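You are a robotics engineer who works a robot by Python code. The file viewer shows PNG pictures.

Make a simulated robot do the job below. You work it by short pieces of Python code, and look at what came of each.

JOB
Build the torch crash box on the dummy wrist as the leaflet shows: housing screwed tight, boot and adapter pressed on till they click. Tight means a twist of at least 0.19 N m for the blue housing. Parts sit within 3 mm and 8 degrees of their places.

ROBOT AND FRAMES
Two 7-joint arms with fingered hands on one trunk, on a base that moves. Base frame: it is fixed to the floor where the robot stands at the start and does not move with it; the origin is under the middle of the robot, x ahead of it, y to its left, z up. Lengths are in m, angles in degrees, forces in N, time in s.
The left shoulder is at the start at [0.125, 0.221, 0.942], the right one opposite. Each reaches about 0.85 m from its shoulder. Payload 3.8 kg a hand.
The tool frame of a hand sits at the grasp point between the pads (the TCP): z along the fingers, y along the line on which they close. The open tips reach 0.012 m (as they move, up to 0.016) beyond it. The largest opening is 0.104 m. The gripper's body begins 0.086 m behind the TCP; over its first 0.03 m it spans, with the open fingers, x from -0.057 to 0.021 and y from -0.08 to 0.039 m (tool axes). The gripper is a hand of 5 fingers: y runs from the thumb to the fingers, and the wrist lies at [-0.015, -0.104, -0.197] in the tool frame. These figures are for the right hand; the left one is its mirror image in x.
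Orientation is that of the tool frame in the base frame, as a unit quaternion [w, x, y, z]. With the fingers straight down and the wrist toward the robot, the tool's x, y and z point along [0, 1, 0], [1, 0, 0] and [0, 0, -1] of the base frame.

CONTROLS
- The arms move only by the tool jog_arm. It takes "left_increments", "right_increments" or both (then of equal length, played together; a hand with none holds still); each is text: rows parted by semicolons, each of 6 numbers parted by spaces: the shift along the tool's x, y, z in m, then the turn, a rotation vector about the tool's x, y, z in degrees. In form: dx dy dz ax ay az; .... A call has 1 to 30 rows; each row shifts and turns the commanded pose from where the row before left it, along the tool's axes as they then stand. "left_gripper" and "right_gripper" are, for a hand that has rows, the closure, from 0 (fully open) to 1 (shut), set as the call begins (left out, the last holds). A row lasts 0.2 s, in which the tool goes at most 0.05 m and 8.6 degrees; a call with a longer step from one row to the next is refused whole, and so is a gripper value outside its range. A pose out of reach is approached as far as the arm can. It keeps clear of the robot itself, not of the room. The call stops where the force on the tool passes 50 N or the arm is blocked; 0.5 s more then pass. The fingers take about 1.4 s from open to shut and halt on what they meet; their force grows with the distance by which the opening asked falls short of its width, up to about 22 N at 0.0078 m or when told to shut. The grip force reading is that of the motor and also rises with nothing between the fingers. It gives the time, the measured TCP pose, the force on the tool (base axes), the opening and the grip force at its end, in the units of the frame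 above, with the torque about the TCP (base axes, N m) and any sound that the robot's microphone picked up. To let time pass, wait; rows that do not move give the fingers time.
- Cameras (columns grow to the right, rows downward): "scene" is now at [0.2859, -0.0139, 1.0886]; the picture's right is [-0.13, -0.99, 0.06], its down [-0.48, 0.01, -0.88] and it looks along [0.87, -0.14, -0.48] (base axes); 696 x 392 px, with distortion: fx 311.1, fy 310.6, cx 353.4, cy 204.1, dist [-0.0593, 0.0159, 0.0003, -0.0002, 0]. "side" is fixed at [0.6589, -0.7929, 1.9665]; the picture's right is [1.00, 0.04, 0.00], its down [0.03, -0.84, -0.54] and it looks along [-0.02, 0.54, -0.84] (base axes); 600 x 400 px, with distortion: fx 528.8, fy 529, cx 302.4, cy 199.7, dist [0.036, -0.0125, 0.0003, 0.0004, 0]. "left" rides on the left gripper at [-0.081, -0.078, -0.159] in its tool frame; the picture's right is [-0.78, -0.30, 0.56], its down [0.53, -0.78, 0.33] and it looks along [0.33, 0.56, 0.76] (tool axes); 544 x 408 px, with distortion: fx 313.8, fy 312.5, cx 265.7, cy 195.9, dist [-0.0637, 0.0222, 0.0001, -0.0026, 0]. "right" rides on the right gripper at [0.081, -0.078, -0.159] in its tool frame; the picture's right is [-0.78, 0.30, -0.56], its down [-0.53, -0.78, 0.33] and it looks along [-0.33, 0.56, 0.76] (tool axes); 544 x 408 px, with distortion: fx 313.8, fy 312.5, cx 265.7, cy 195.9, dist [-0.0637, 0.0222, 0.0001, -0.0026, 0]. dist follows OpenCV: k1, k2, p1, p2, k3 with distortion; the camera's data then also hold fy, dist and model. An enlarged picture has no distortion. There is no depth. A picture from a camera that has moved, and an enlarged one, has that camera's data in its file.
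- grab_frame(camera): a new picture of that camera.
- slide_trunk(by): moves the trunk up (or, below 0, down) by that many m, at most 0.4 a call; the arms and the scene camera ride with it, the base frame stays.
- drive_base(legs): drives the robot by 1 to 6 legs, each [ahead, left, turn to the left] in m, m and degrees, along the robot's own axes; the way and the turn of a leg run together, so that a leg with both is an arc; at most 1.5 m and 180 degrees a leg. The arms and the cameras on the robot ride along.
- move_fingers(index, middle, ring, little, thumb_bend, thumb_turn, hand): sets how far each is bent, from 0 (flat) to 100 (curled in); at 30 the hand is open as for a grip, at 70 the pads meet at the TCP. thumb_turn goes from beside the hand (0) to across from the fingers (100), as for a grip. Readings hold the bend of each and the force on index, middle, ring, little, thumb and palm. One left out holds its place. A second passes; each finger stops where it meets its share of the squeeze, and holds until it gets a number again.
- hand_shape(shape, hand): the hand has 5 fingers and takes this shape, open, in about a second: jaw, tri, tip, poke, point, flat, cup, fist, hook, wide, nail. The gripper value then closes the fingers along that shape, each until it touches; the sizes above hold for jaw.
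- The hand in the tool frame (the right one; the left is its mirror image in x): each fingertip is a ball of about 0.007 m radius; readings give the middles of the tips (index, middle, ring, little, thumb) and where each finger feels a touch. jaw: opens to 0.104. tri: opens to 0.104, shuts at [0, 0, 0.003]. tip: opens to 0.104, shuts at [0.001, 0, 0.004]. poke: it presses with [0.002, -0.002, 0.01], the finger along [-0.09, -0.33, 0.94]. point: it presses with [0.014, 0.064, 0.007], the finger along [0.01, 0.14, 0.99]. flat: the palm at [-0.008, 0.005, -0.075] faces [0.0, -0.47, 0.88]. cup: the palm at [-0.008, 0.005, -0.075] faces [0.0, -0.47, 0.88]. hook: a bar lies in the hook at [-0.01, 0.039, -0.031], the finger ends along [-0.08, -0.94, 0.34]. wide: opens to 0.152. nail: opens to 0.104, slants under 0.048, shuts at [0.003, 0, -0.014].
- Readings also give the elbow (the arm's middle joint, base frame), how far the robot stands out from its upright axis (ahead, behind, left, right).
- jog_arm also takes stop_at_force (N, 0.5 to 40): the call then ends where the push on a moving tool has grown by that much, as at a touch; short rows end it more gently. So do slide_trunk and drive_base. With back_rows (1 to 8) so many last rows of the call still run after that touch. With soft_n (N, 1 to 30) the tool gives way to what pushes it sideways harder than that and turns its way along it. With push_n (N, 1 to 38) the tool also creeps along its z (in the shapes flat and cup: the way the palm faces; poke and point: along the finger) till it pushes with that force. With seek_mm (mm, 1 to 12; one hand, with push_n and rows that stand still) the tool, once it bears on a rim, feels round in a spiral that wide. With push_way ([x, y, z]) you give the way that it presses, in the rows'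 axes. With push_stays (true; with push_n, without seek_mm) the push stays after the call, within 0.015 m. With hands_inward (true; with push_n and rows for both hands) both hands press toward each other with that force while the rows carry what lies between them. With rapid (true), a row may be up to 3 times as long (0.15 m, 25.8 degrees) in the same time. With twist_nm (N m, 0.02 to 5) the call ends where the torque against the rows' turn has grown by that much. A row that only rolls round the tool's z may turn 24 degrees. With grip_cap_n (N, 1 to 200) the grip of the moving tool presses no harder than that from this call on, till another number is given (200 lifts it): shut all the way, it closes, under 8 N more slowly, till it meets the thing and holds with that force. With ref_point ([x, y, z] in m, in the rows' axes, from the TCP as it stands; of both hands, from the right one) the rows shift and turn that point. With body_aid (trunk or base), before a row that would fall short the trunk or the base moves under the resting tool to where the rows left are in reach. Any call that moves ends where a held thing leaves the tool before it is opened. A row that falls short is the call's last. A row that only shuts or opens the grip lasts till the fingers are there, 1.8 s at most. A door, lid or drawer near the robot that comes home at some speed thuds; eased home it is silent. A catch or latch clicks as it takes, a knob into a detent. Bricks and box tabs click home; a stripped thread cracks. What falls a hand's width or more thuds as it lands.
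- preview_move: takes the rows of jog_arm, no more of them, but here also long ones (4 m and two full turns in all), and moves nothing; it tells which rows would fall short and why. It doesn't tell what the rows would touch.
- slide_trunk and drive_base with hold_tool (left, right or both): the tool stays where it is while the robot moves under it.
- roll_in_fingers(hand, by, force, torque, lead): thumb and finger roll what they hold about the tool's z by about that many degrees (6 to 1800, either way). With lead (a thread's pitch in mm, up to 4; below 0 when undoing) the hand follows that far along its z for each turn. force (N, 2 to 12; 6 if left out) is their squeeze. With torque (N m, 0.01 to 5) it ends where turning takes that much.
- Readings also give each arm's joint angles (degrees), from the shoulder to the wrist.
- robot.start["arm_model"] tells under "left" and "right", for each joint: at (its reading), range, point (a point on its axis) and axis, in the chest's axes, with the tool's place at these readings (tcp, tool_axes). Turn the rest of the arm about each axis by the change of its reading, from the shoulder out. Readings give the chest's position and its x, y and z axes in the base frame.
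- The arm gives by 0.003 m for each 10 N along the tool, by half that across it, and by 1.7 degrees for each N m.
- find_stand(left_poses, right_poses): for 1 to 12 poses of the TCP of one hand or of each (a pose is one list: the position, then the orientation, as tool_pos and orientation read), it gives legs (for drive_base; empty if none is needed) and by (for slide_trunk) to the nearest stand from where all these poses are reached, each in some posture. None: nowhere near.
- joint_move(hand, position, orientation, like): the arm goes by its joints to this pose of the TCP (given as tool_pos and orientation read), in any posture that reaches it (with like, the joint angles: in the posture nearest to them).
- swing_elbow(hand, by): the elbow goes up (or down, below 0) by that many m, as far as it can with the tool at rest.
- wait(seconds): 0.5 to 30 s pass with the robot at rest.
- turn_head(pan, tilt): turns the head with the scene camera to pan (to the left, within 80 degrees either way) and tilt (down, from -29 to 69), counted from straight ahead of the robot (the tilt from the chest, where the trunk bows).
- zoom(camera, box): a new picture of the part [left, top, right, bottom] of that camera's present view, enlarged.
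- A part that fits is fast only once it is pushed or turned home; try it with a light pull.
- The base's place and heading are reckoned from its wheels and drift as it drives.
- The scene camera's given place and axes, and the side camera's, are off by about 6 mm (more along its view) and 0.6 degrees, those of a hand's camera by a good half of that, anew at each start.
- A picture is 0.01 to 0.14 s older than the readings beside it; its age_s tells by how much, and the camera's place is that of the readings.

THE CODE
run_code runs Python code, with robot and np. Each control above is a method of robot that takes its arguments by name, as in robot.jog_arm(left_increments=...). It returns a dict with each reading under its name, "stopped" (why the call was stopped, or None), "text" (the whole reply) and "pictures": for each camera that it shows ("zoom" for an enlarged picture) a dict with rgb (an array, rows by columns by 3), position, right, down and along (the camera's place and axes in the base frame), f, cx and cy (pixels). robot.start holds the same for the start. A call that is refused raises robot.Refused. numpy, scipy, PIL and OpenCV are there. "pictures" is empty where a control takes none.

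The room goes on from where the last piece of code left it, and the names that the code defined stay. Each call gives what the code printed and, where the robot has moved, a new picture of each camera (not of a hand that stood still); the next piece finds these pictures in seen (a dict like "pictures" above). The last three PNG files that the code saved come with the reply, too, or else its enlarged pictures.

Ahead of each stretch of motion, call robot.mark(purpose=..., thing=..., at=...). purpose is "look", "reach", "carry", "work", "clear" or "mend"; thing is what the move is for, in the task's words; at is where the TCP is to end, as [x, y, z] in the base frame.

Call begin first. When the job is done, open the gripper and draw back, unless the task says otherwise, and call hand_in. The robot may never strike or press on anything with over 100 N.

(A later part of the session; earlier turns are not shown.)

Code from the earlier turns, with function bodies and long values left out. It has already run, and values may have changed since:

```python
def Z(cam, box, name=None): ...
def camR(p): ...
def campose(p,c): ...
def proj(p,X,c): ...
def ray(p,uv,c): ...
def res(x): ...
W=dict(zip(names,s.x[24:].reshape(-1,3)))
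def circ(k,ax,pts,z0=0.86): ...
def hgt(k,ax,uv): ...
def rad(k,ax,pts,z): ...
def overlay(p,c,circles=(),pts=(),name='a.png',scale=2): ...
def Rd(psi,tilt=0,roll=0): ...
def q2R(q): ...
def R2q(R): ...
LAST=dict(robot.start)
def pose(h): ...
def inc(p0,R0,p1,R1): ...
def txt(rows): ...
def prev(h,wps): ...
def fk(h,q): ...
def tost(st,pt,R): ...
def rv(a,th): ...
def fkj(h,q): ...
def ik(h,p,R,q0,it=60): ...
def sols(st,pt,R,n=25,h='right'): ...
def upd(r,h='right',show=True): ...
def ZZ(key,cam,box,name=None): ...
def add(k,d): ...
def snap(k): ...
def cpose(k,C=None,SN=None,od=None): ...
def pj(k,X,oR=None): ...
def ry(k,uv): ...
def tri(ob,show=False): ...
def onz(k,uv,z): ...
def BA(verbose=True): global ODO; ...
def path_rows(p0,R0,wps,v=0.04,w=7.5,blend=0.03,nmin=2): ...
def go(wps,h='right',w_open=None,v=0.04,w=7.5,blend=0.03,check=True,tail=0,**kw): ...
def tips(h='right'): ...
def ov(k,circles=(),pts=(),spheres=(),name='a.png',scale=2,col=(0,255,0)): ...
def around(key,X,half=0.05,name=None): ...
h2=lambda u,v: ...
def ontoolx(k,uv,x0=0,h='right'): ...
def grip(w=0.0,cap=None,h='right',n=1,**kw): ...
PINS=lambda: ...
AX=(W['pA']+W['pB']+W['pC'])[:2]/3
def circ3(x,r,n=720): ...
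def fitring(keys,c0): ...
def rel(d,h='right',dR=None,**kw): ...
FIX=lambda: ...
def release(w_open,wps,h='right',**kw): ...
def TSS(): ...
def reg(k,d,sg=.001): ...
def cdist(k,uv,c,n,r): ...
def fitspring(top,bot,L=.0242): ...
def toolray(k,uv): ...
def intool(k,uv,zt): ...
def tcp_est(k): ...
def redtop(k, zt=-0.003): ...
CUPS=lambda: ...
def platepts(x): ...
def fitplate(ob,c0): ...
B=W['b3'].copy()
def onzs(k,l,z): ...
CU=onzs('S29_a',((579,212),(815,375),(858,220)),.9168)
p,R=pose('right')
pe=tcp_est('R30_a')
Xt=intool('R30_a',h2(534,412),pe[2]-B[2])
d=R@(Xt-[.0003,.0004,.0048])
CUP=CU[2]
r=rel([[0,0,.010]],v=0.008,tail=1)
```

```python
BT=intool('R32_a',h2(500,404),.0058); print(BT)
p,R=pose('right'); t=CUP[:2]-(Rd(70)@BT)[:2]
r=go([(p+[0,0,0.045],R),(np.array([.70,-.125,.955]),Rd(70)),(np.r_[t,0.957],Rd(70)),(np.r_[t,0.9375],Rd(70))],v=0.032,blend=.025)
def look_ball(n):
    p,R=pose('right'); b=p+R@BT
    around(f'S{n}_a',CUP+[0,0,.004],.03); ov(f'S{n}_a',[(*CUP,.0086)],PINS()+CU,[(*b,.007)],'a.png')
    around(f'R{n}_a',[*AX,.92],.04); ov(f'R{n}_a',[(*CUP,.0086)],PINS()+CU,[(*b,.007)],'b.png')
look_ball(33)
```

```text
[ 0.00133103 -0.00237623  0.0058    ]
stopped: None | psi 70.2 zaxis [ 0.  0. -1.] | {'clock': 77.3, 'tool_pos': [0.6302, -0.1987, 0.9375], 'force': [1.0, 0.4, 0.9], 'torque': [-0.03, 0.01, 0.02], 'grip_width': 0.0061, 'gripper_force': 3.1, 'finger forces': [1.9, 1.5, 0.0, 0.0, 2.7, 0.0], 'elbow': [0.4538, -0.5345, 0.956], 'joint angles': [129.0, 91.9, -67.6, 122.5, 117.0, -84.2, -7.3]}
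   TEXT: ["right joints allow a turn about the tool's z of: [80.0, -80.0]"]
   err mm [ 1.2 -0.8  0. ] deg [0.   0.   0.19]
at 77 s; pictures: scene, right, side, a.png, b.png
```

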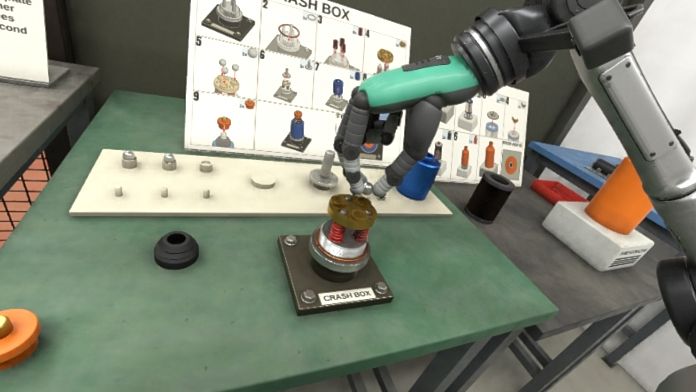

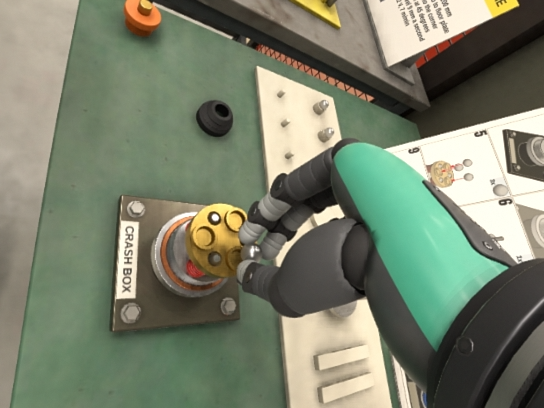

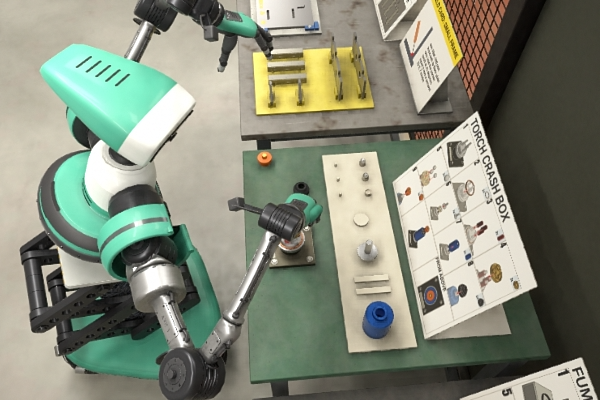

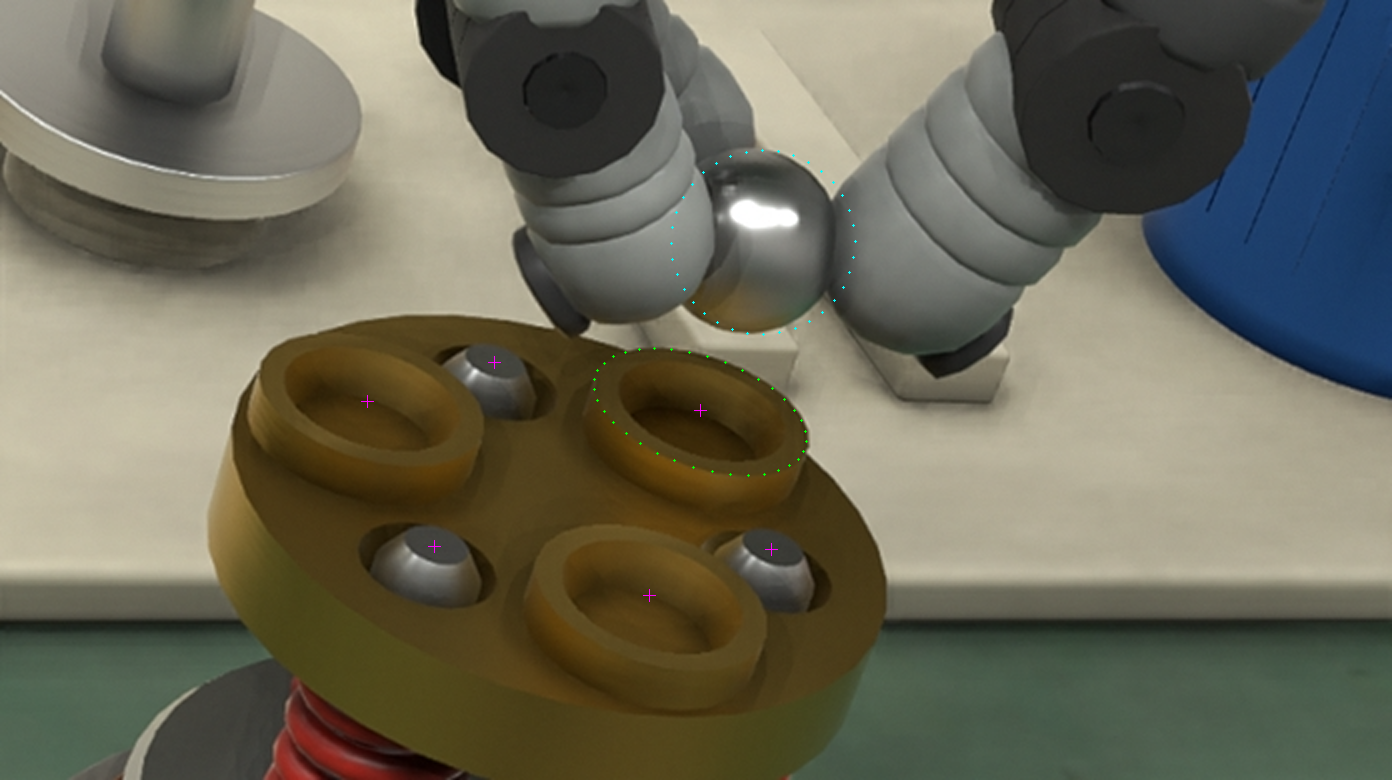

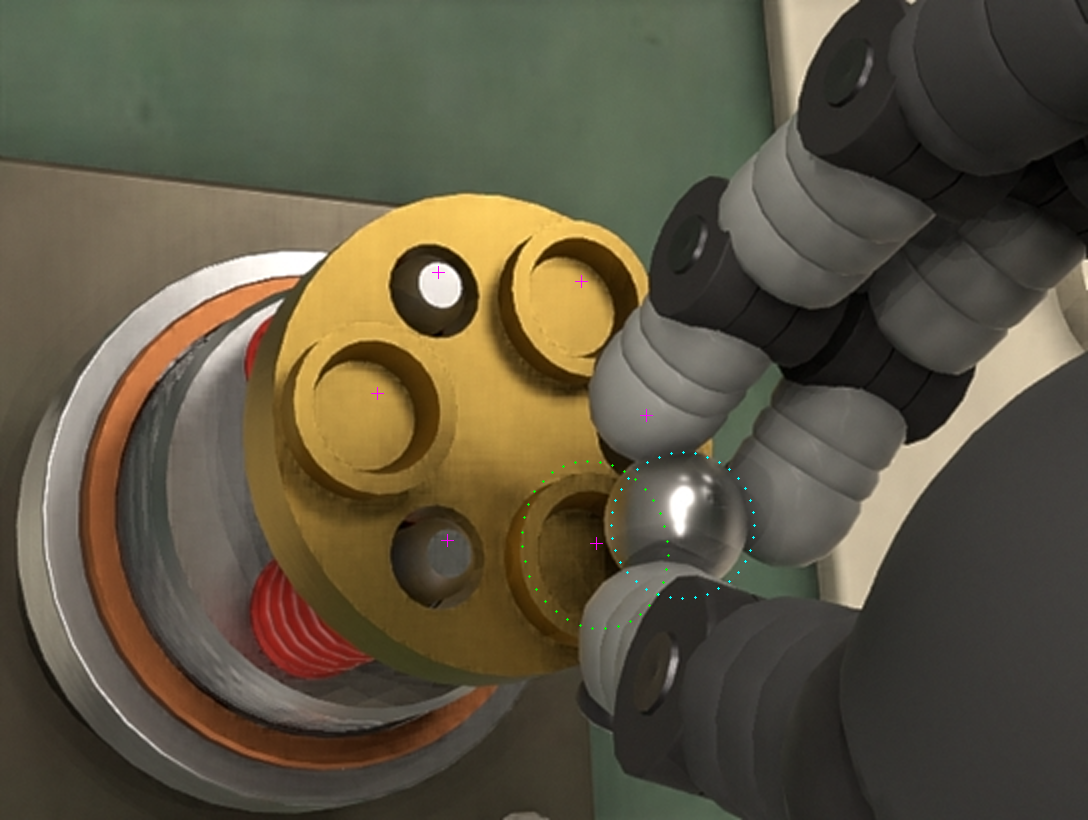

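```python
W['k1'],W['k2'],W['k3']=CU
reg('S33_a',{'pA':h2(435,545),'pB':h2(772,547),'pC':h2(494,361)},.0004)
reg('R33_a',{'pA':h2(440,285),'pB':h2(449,552),'k2':h2(376,406)})
b=tri({'S33_a':h2(753,241),'R33_a':h2(677,524)},True)
d=np.r_[CUP[:2],.9205]-b; print(d)
assert np.abs(d[:2]).max()<.004
r=rel([[d[0],d[1],-.003],d],v=0.004,blend=.002,stop_at_force=1.5)
look_ball(34)
```

```text
reg S33_a [-0.   0.1  0. ] [-0.2 -0.3 -0.   0.3  0.2  0.1]
reg R33_a [-0.1 -1.3 -0. ] [-0.6 -0.4 -0.4  0.3  0.9 -0. ]
[ 0.6272 -0.1993  0.9321] {'S33_a': [0.2, 0.3], 'R33_a': [0.3, -0.2]}
[-0.00029542 -0.00035722 -0.01157008]
stopped: None | psi 70.2 zaxis [ 0.  0. -1.] | {'clock': 78.7, 'tool_pos': [0.6294, -0.1974, 0.9255], 'force': [0.6, -0.3, 0.0], 'torque': [-0.01, -0.02, 0.01], 'grip_width': 0.007, 'gripper_force': 2.7, 'finger forces': [1.7, 2.1, 0.0, 0.0, 2.8, 0.0], 'elbow': [0.4474, -0.5363, 0.955], 'joint angles': [127.9, 93.2, -68.3, 124.1, 116.6, -82.5, -7.9]}
   TEXT: ["right joints allow a turn about the tool's z of: [80.0, -90.0]"]
   err mm [-0.5  1.7 -0.4] deg [0. 0. 0.]
at 79 s; pictures: scene, right, side, a.png, b.png
```

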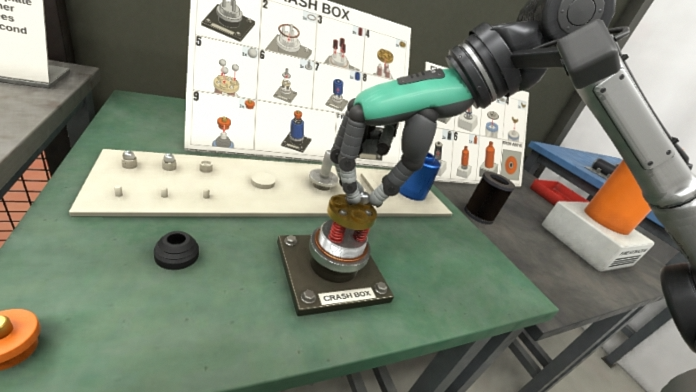

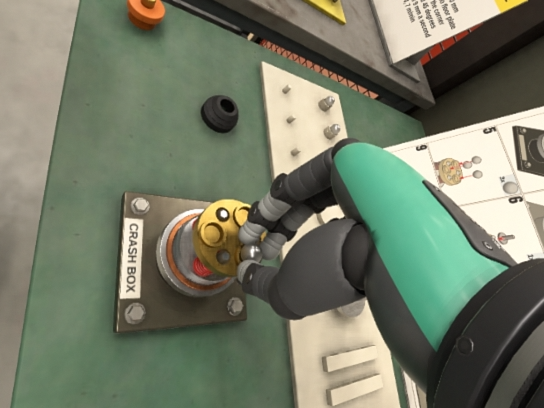

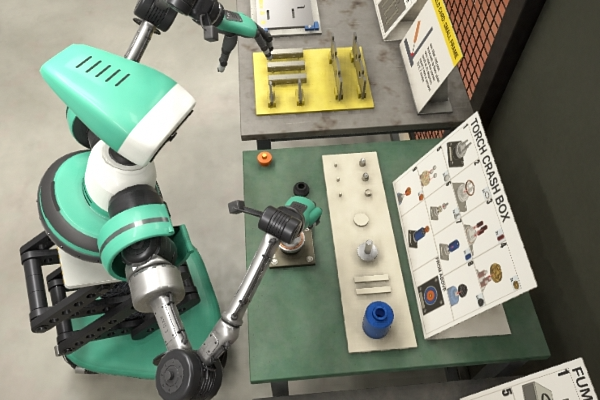

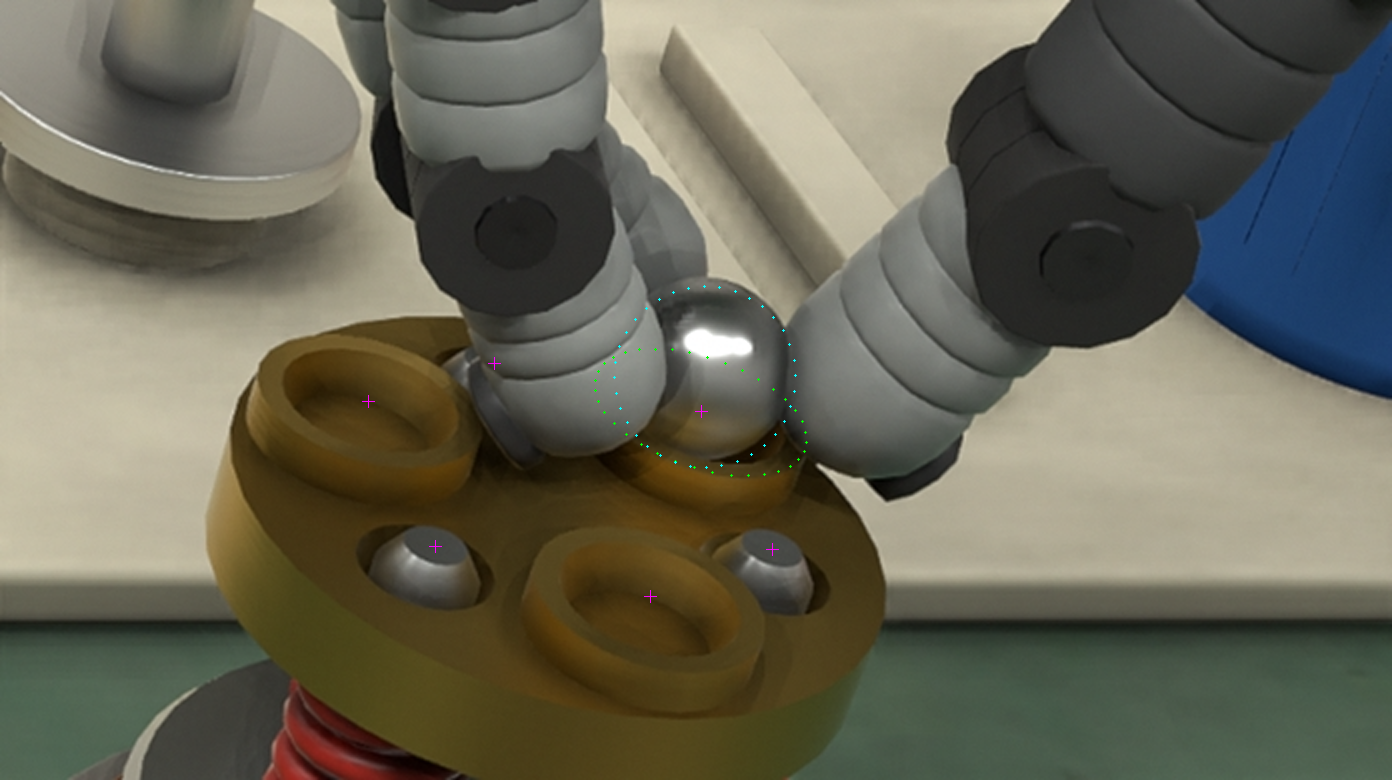

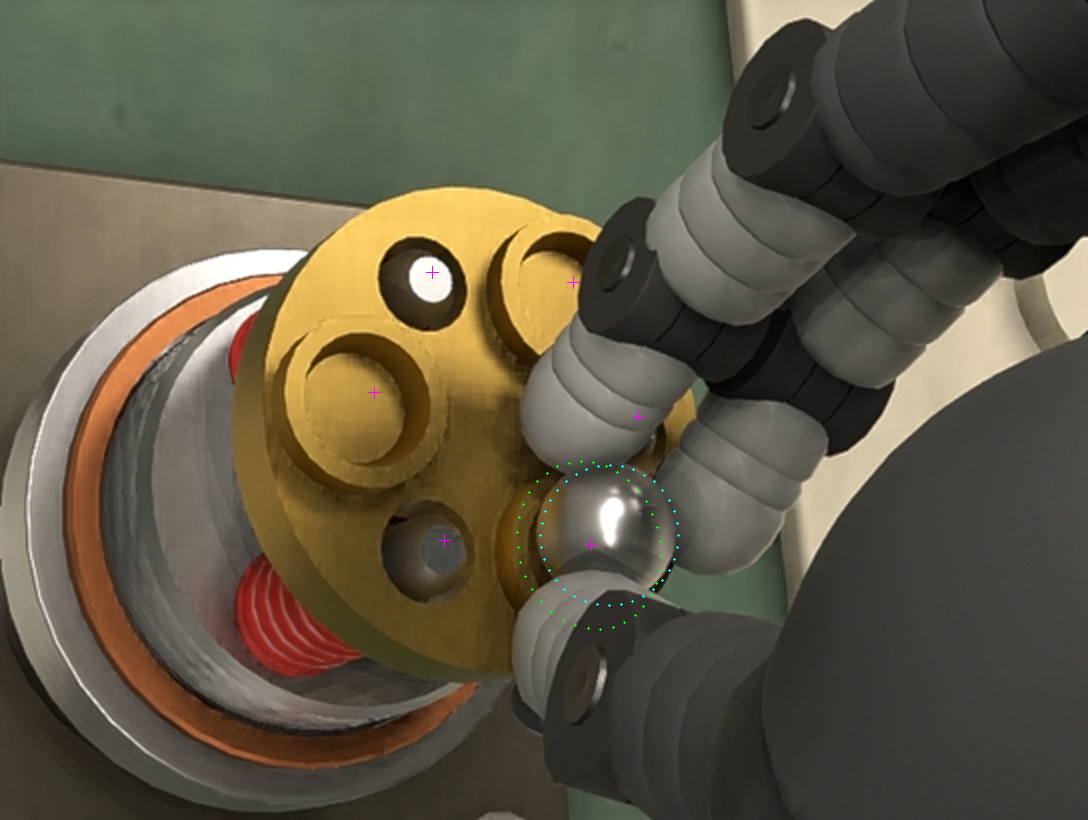

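```python
p,R=pose('right')
robot.mark(purpose='clear',thing='first steel ball',at=[p[0],p[1],0.952])
r=release(0.019,[(np.r_[p[:2],0.952],R)],v=0.025)
around('S35_a',[*AX,.915],.03); ov('S35_a',[],PINS(),[(*CUP[:2],.9203,.007)],'c.png')
B=W['b2'].copy()
robot.mark(purpose='reach',thing='second steel ball',at=[B[0],B[1],0.848])
t=B[:2]-(Rd(65)@[.0006,-.0005,0])[:2]
r=go([(np.r_[t-[.02,.02],0.94],Rd(65)),(np.r_[t,0.90],Rd(65)),(np.r_[t,0.863],Rd(65))],v=0.035,blend=.025,w_open=0.025)
around('S36_a',B+[0,0,.008],.03); ov('S36_a',[],[B],TSS()+[(*B,.007)],'a.png')
around('R36_a',B,.04); ov('R36_a',[],[B,W['b1']],TSS()+[(*B,.007)],'b.png')
```

```text
stopped: None | psi 70.2 zaxis [ 0.  0. -1.] | {'clock': 80.7, 'tool_pos': [0.6278, -0.1983, 0.9528], 'force': [0.2, -0.2, 0.1], 'torque': [0.01, 0.0, 0.01], 'grip_width': 0.0194, 'gripper_force': 0.0, 'finger forces': [0.0, 0.1, 0.0, 0.0, 0.0, 0.0], 'elbow': [0.46, -0.5267, 0.9591], 'joint angles': [129.3, 89.9, -65.4, 120.7, 117.6, -86.6, -6.2]}
   TEXT: ["right joints allow a turn about the tool's z of: [90.0, -80.0]"]
stopped: None | psi 64.6 zaxis [-0.004  0.001 -1.   ] | {'clock': 83.5, 'tool_pos': [0.8059, 0.0219, 0.8608], 'force': [-0.2, 0.1, -0.6], 'torque': [0.01, 0.0, -0.01], 'grip_width': 0.0235, 'gripper_force': 0.0, 'finger forces': [0.0, 0.0, 0.0, 0.0, 0.1, 0.1], 'elbow': [0.5959, -0.3435, 0.9736], 'joint angles': [118.8, 44.3, -78.9, 80.4, 93.4, -68.2, -3.3]}
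   TEXT: ["right joints allow a turn about the tool's z of: [140.0, -60.0]"]
   err mm [ 1.7  0.4 -2.2] deg [ 0.05  0.22 -0.41]
at 84 s; pictures: scene, right, side, c.png, a.png, b.png
```

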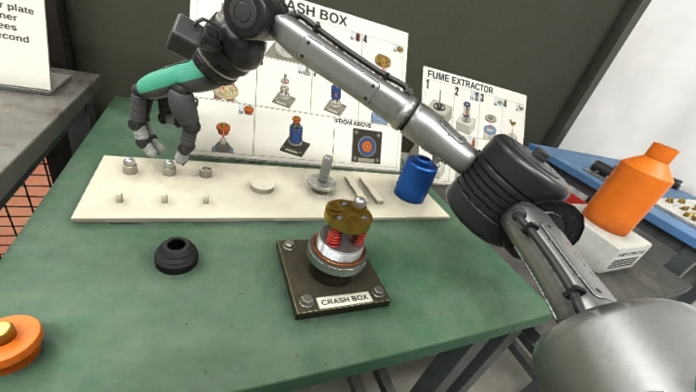

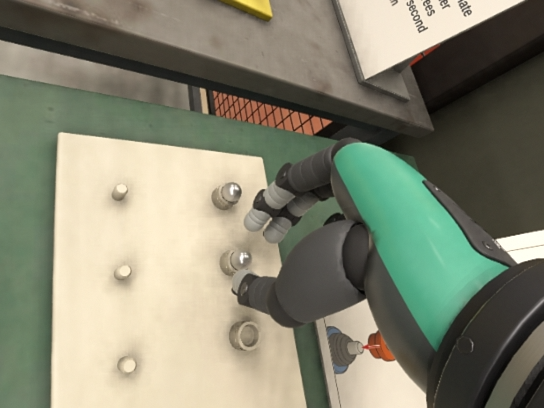

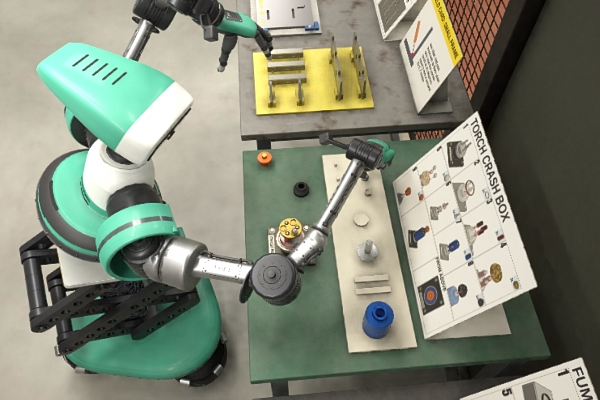

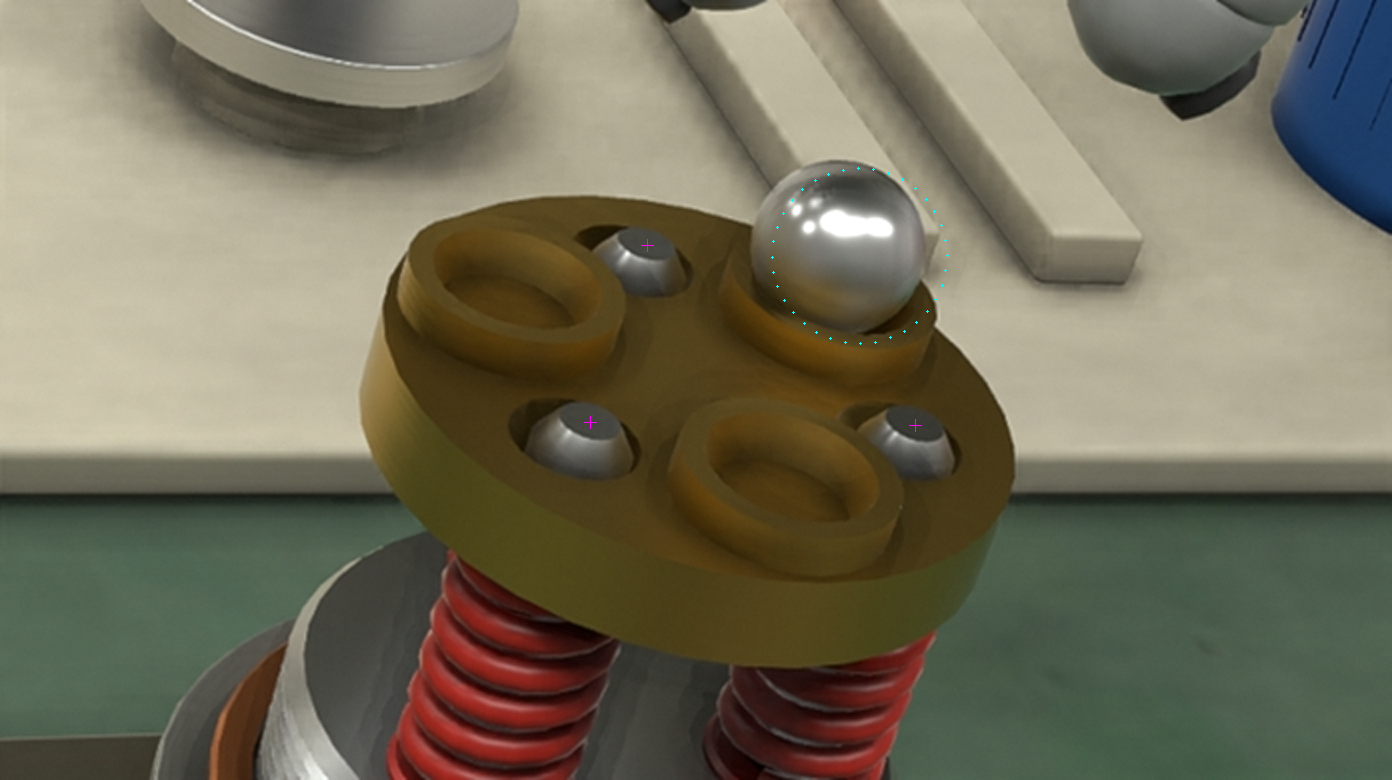

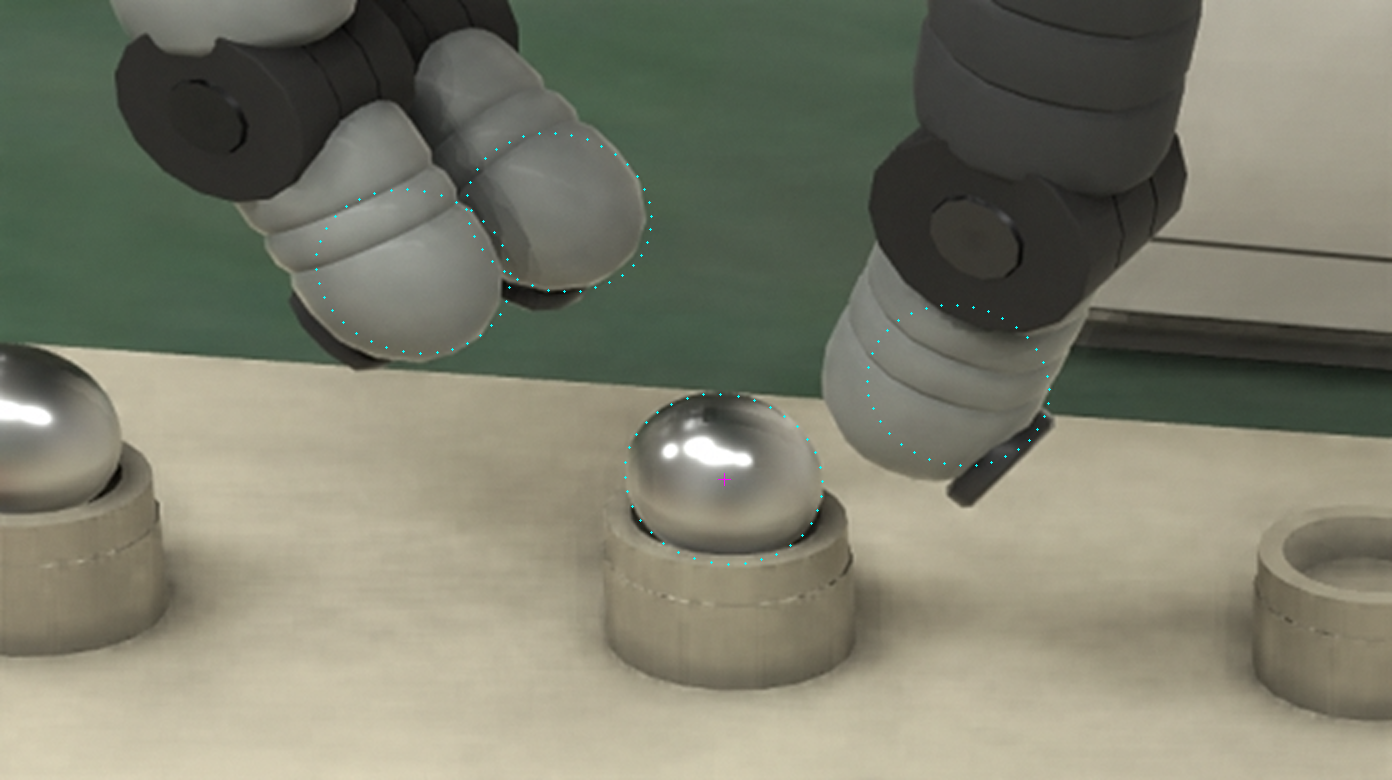

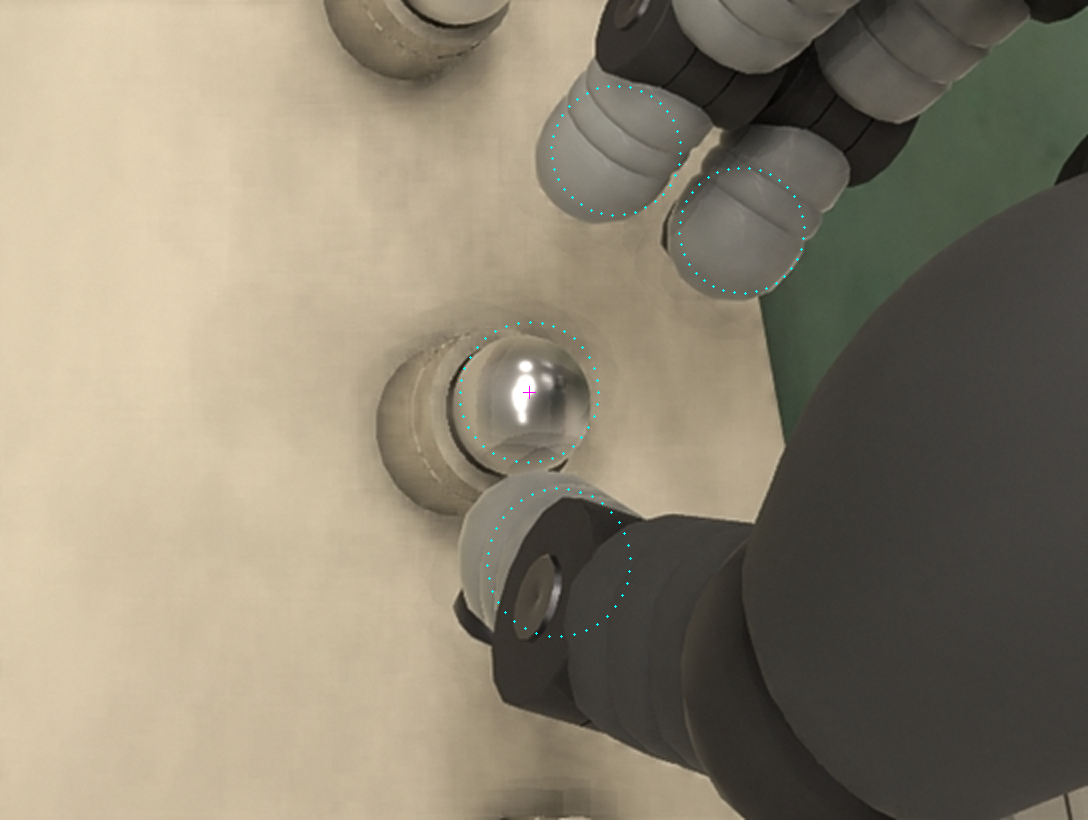

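```python
p,R=pose('right'); pe=tcp_est('R36_a')
Xt=intool('R36_a',h2(522,404),pe[2]-B[2]); print(pe,Xt)
d=R@(Xt-[.0005,.0000,.005]); print(d)
r=rel([[d[0],d[1],-.003],d],v=0.007,blend=.003,stop_at_force=3)
assert r['stopped'] is None
r=grip(0.0,cap=4)
print(LAST['right_fingertips'])
around('S37_a',B,.025); ov('S37_a',[],[B],[(*B,.007)],'a.png')
around('R37_a',B,.035); ov('R37_a',[],[B],[],'b.png')
```

```text
[0.8056703  0.02232452 0.86075795] [ 0.00102594 -0.00382827  0.01790628]
[-0.00216781 -0.00322107 -0.01290076]
stopped: None | psi 64.6 zaxis [-0.004  0.001 -1.   ] | {'clock': 84.7, 'tool_pos': [0.8021, 0.0185, 0.8511], 'force': [0.0, -0.6, -0.2], 'torque': [0.03, -0.01, 0.0], 'grip_width': 0.0235, 'gripper_force': 0.0, 'finger forces': [0.0, 0.0, 0.1, 0.0, 0.0, 0.0], 'elbow': [0.5975, -0.3515, 0.9662], 'joint angles': [117.5, 46.0, -78.9, 82.8, 92.8, -67.2, -2.7]}
   TEXT: ["right joints allow a turn about the tool's z of: [150.0, -70.0]"]
   err mm [-1.6 -0.2  3.2] deg [0. 0. 0.]
stopped: None | psi 64.7 zaxis [-0.002  0.    -1.   ] | {'clock': 86.2, 'tool_pos': [0.8031, 0.0176, 0.8497], 'force': [2.7, 1.6, 1.1], 'torque': [0.02, -0.01, 0.02], 'grip_width': 0.0049, 'gripper_force': 3.8, 'finger forces': [2.1, 4.2, 0.0, 0.0, 2.8, 0.0], 'elbow': [0.5975, -0.3515, 0.9662], 'joint angles': [117.6, 45.9, -78.9, 82.7, 92.8, -67.1, -2.7]}
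   TEXT: ["right joints allow a turn about the tool's z of: [150.0, -70.0]"]
[[0.0087, 0.0104, 0.0052], [-0.0077, 0.0115, 0.0046], [-0.0247, -0.0064, -0.059], [-0.0355, -0.008, -0.0657], [-0.0002, -0.0114, 0.0029]]
at 86 s; pictures: scene, right, side, a.png, b.png
```

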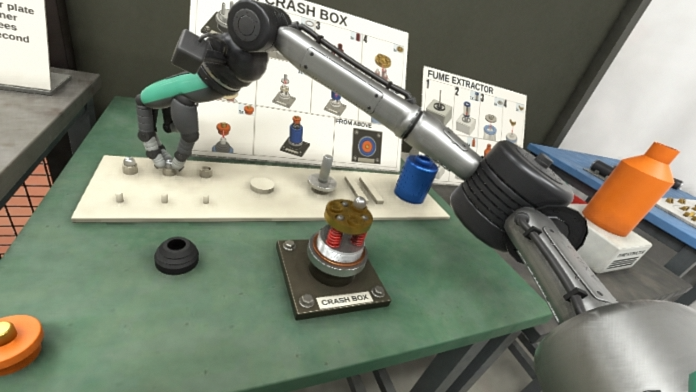

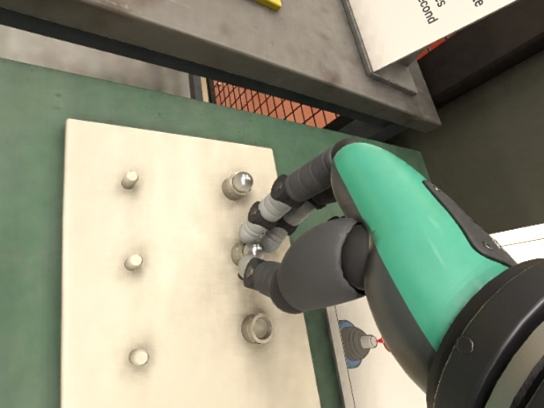

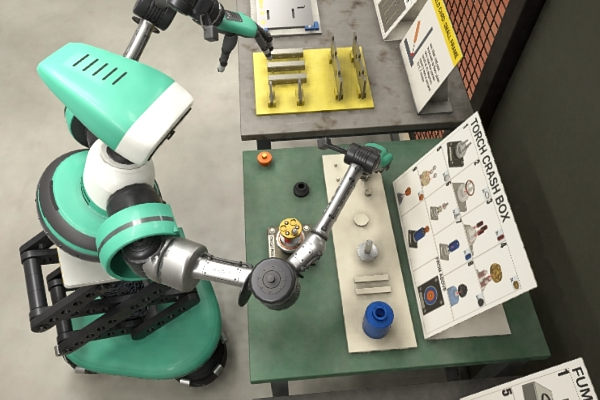

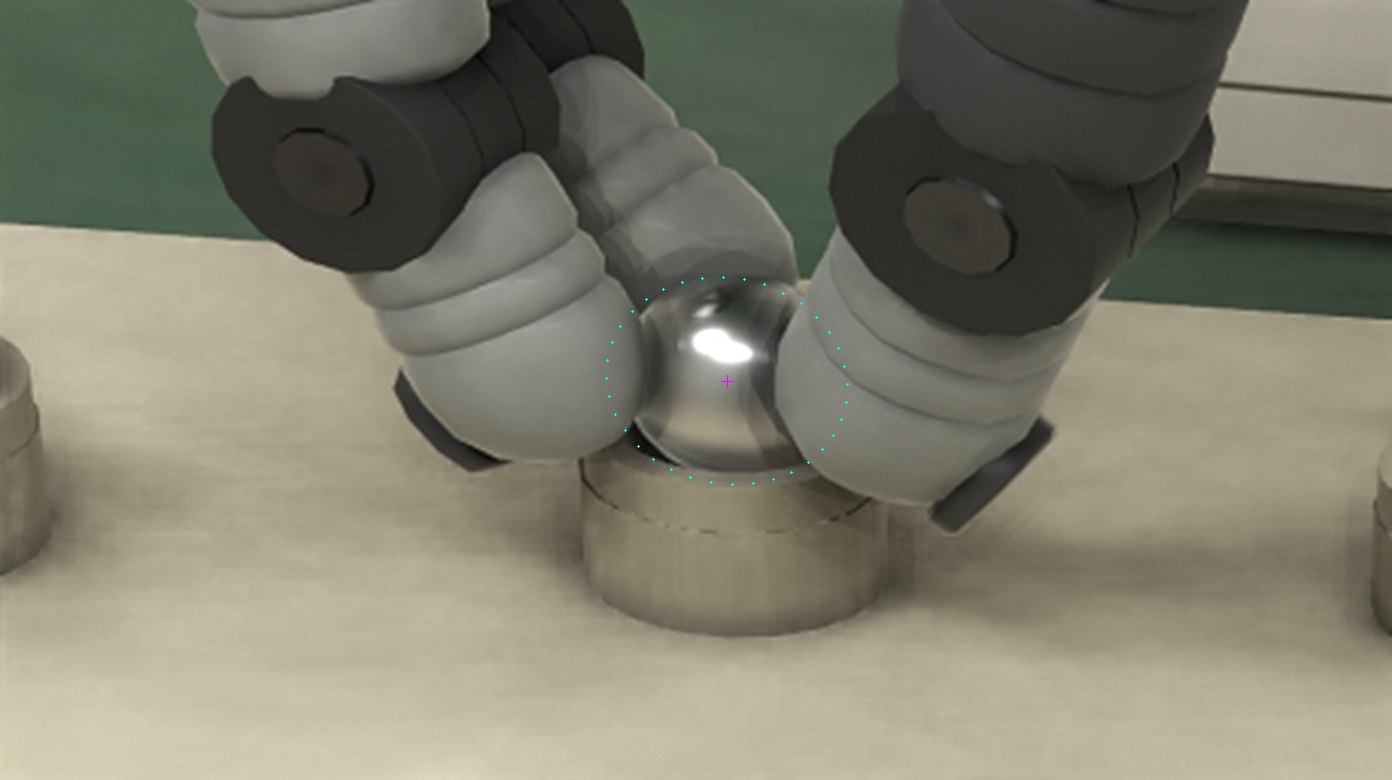

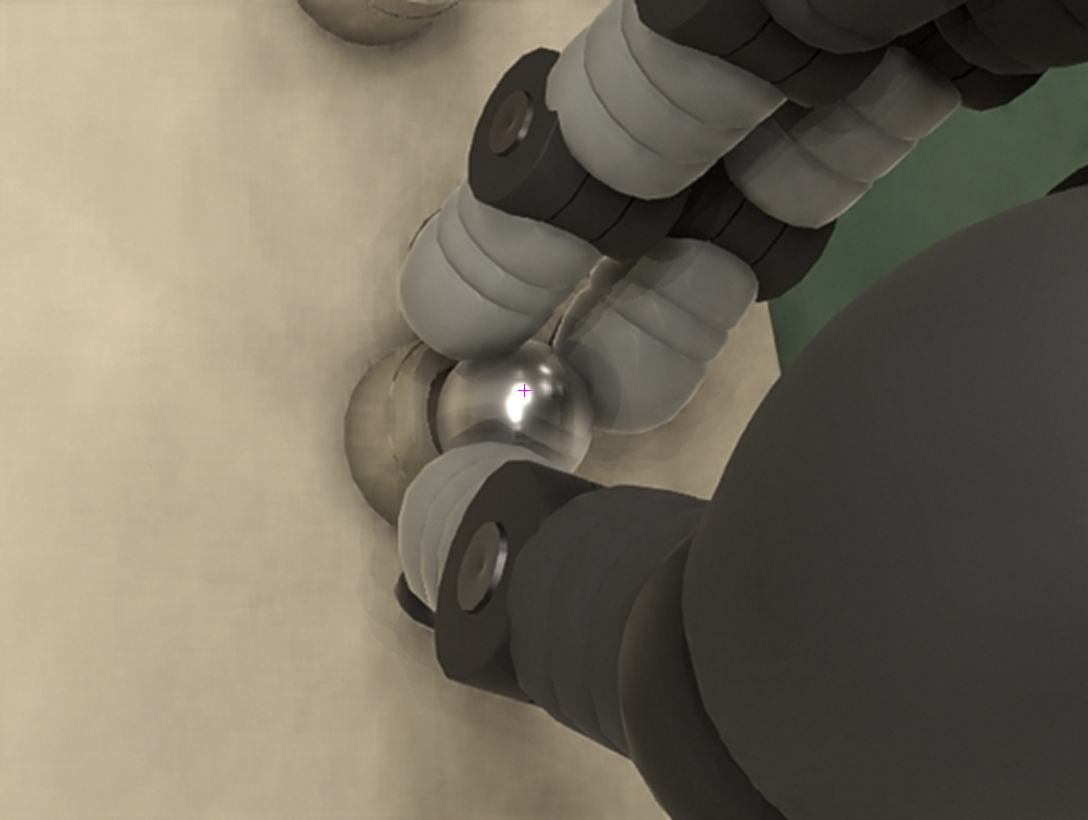

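```python
CUP=CU[0]
robot.mark(purpose='carry',thing='second steel ball into its cup',at=[CUP[0],CUP[1],0.927])
r=rel([[.0008,.0004,.002],[.0008,.0004,.011]],v=0.007,blend=.001,tail=1)
print(LAST['right_fingertips'])
around('S38_a',B+[0,0,.008],.025); ov('S38_a',[],[B+[0,0,.01]],[],'a.png')
around('R38_a',B+[0,0,.01],.035); ov('R38_a',[],[],[],'b.png')
```

```text
stopped: None | psi 64.6 zaxis [-0.003  0.003 -1.   ] | {'clock': 87.2, 'tool_pos': [0.8039, 0.0183, 0.8603], 'force': [-0.1, 1.0, -0.2], 'torque': [0.01, -0.02, 0.03], 'grip_width': 0.0077, 'gripper_force': 3.1, 'finger forces': [1.3, 2.1, 0.1, 0.0, 2.5, 0.1], 'elbow': [0.5965, -0.3503, 0.9768], 'joint angles': [120.6, 45.6, -80.8, 81.8, 94.8, -67.6, -2.9]}
   TEXT: ["right joints allow a turn about the tool's z of: [140.0, -60.0]"]
   err mm [-0.   0.3 -0.4] deg [ 0.14  0.09 -0.11]
[[0.0082, 0.0101, 0.004], [-0.0099, 0.0099, 0.0039], [-0.0253, -0.0056, -0.061], [-0.0364, -0.0071, -0.0667], [0.0011, -0.0108, 0.0028]]
at 87 s; pictures: scene, right, side, a.png, b.png
```

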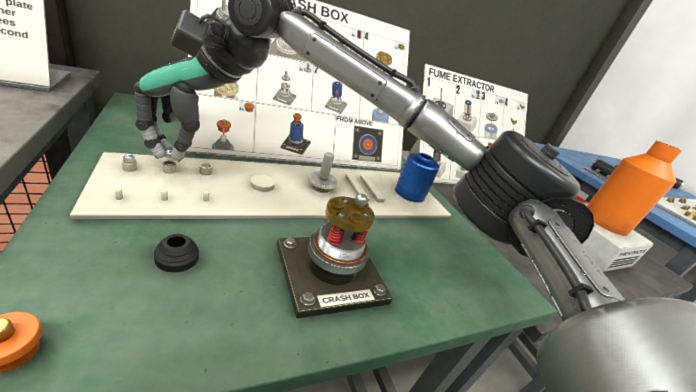

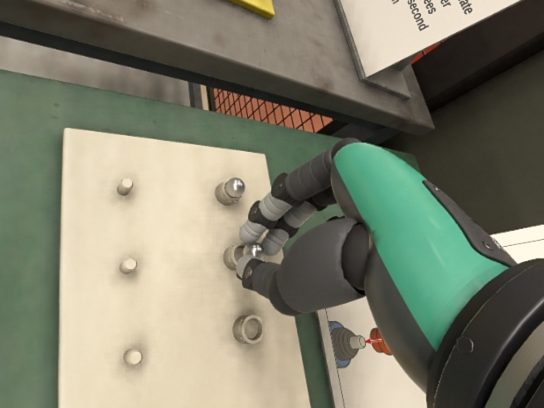

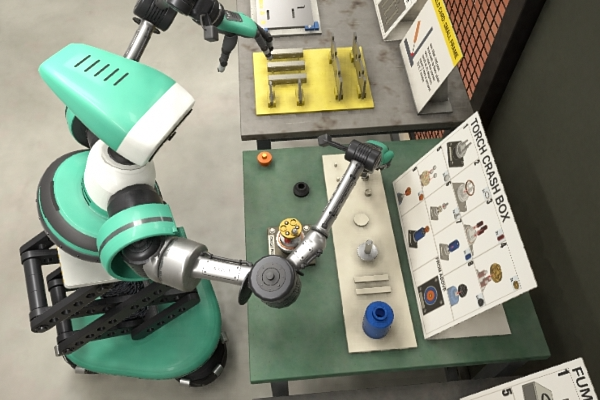

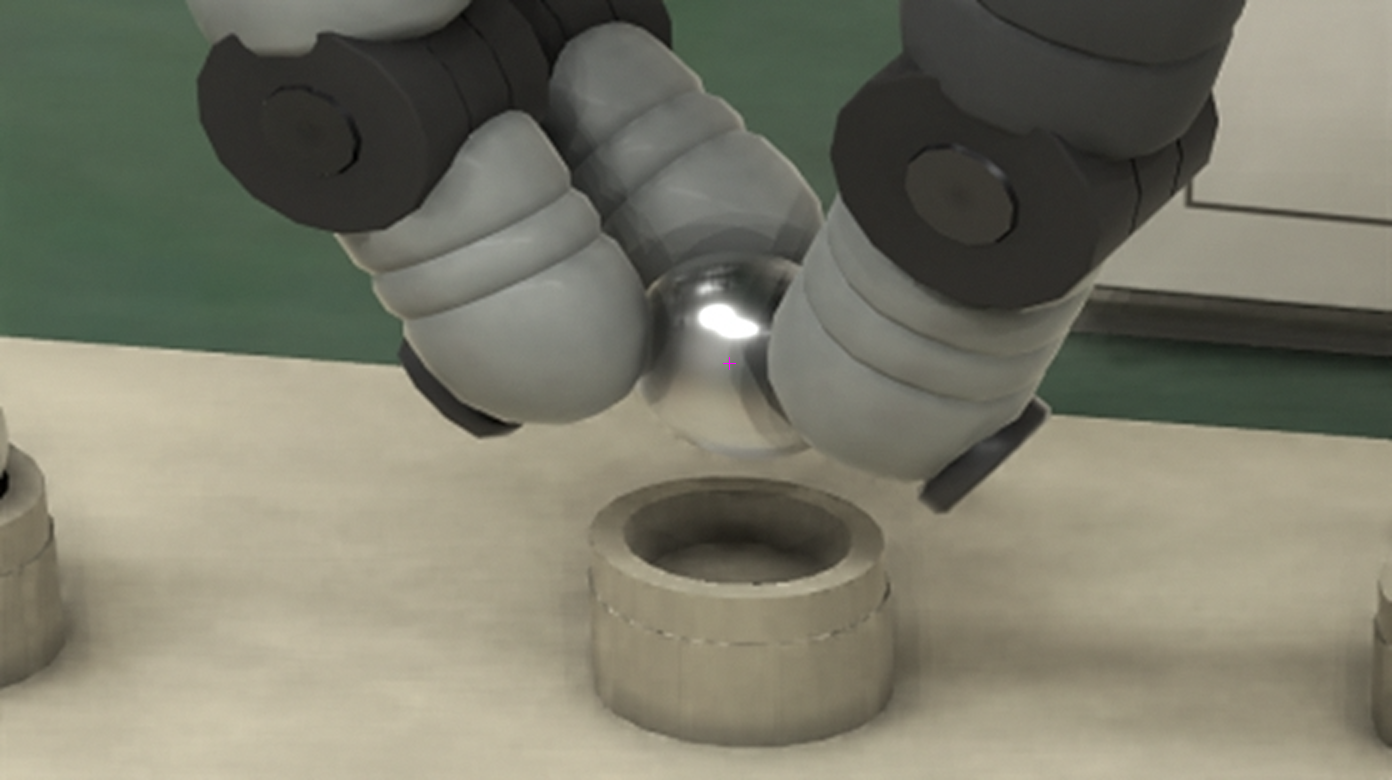

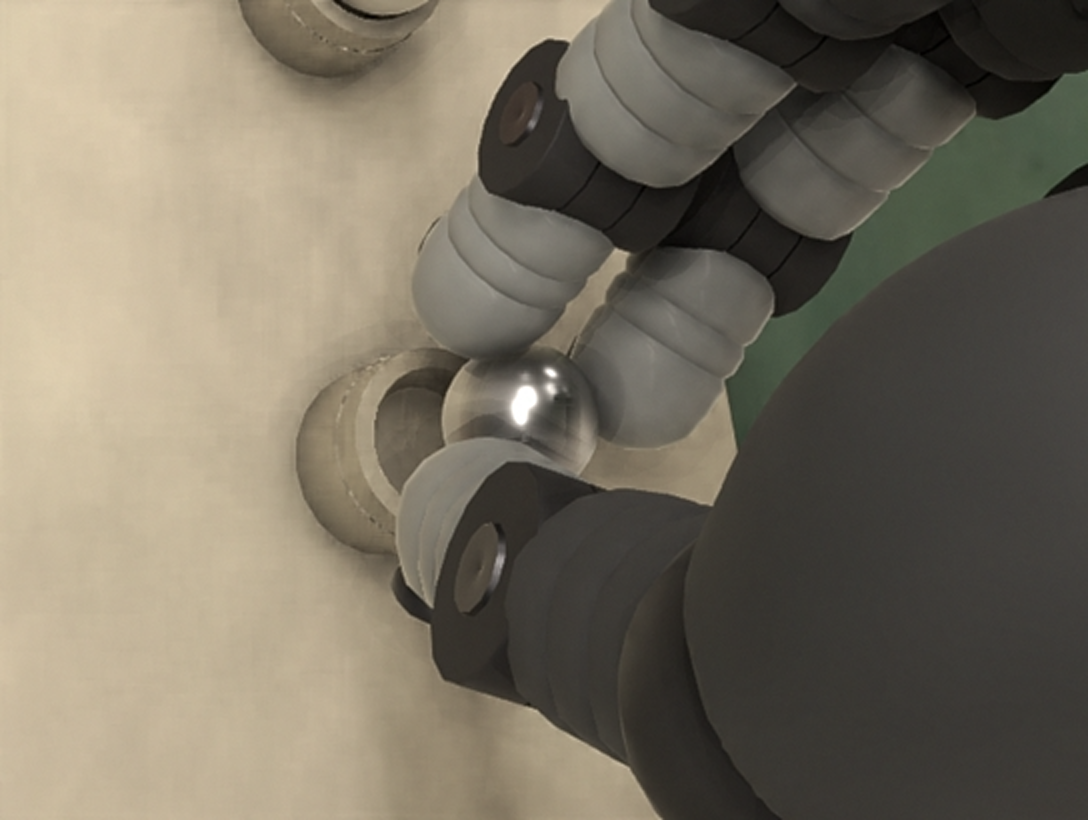

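```python
BT=intool('R38_a',h2(520,424),.0062); print(BT)
p,R=pose('right'); t=CUP[:2]-(Rd(56)@BT)[:2]
r=go([(p+[0,0,0.045],R),(np.array([.70,-.09,.957]),Rd(60)),(np.r_[t,0.96],Rd(56)),(np.r_[t,0.9385],Rd(56))],v=0.032,blend=.025)
look_ball(39)
```

```text
[-0.000202   -0.00088492  0.0062    ]
stopped: None | psi 56.4 zaxis [ 0.  0. -1.] | {'clock': 90.3, 'tool_pos': [0.6225, -0.1714, 0.938], 'force': [-0.2, -0.2, -0.7], 'torque': [0.01, -0.02, 0.01], 'grip_width': 0.0054, 'gripper_force': 3.7, 'finger forces': [0.0, 0.1, 0.0, 0.0, 0.0, 0.1], 'elbow': [0.4645, -0.5256, 0.967], 'joint angles': [127.9, 88.8, -65.8, 128.4, 107.3, -83.0, 13.3]}
   TEXT: ["right joints allow a turn about the tool's z of: [80.0, -130.0]"]
   err mm [-1.4 -0.7 -0.5] deg [0.   0.   0.39]
at 90 s; pictures: scene, right, side, a.png, b.png
```

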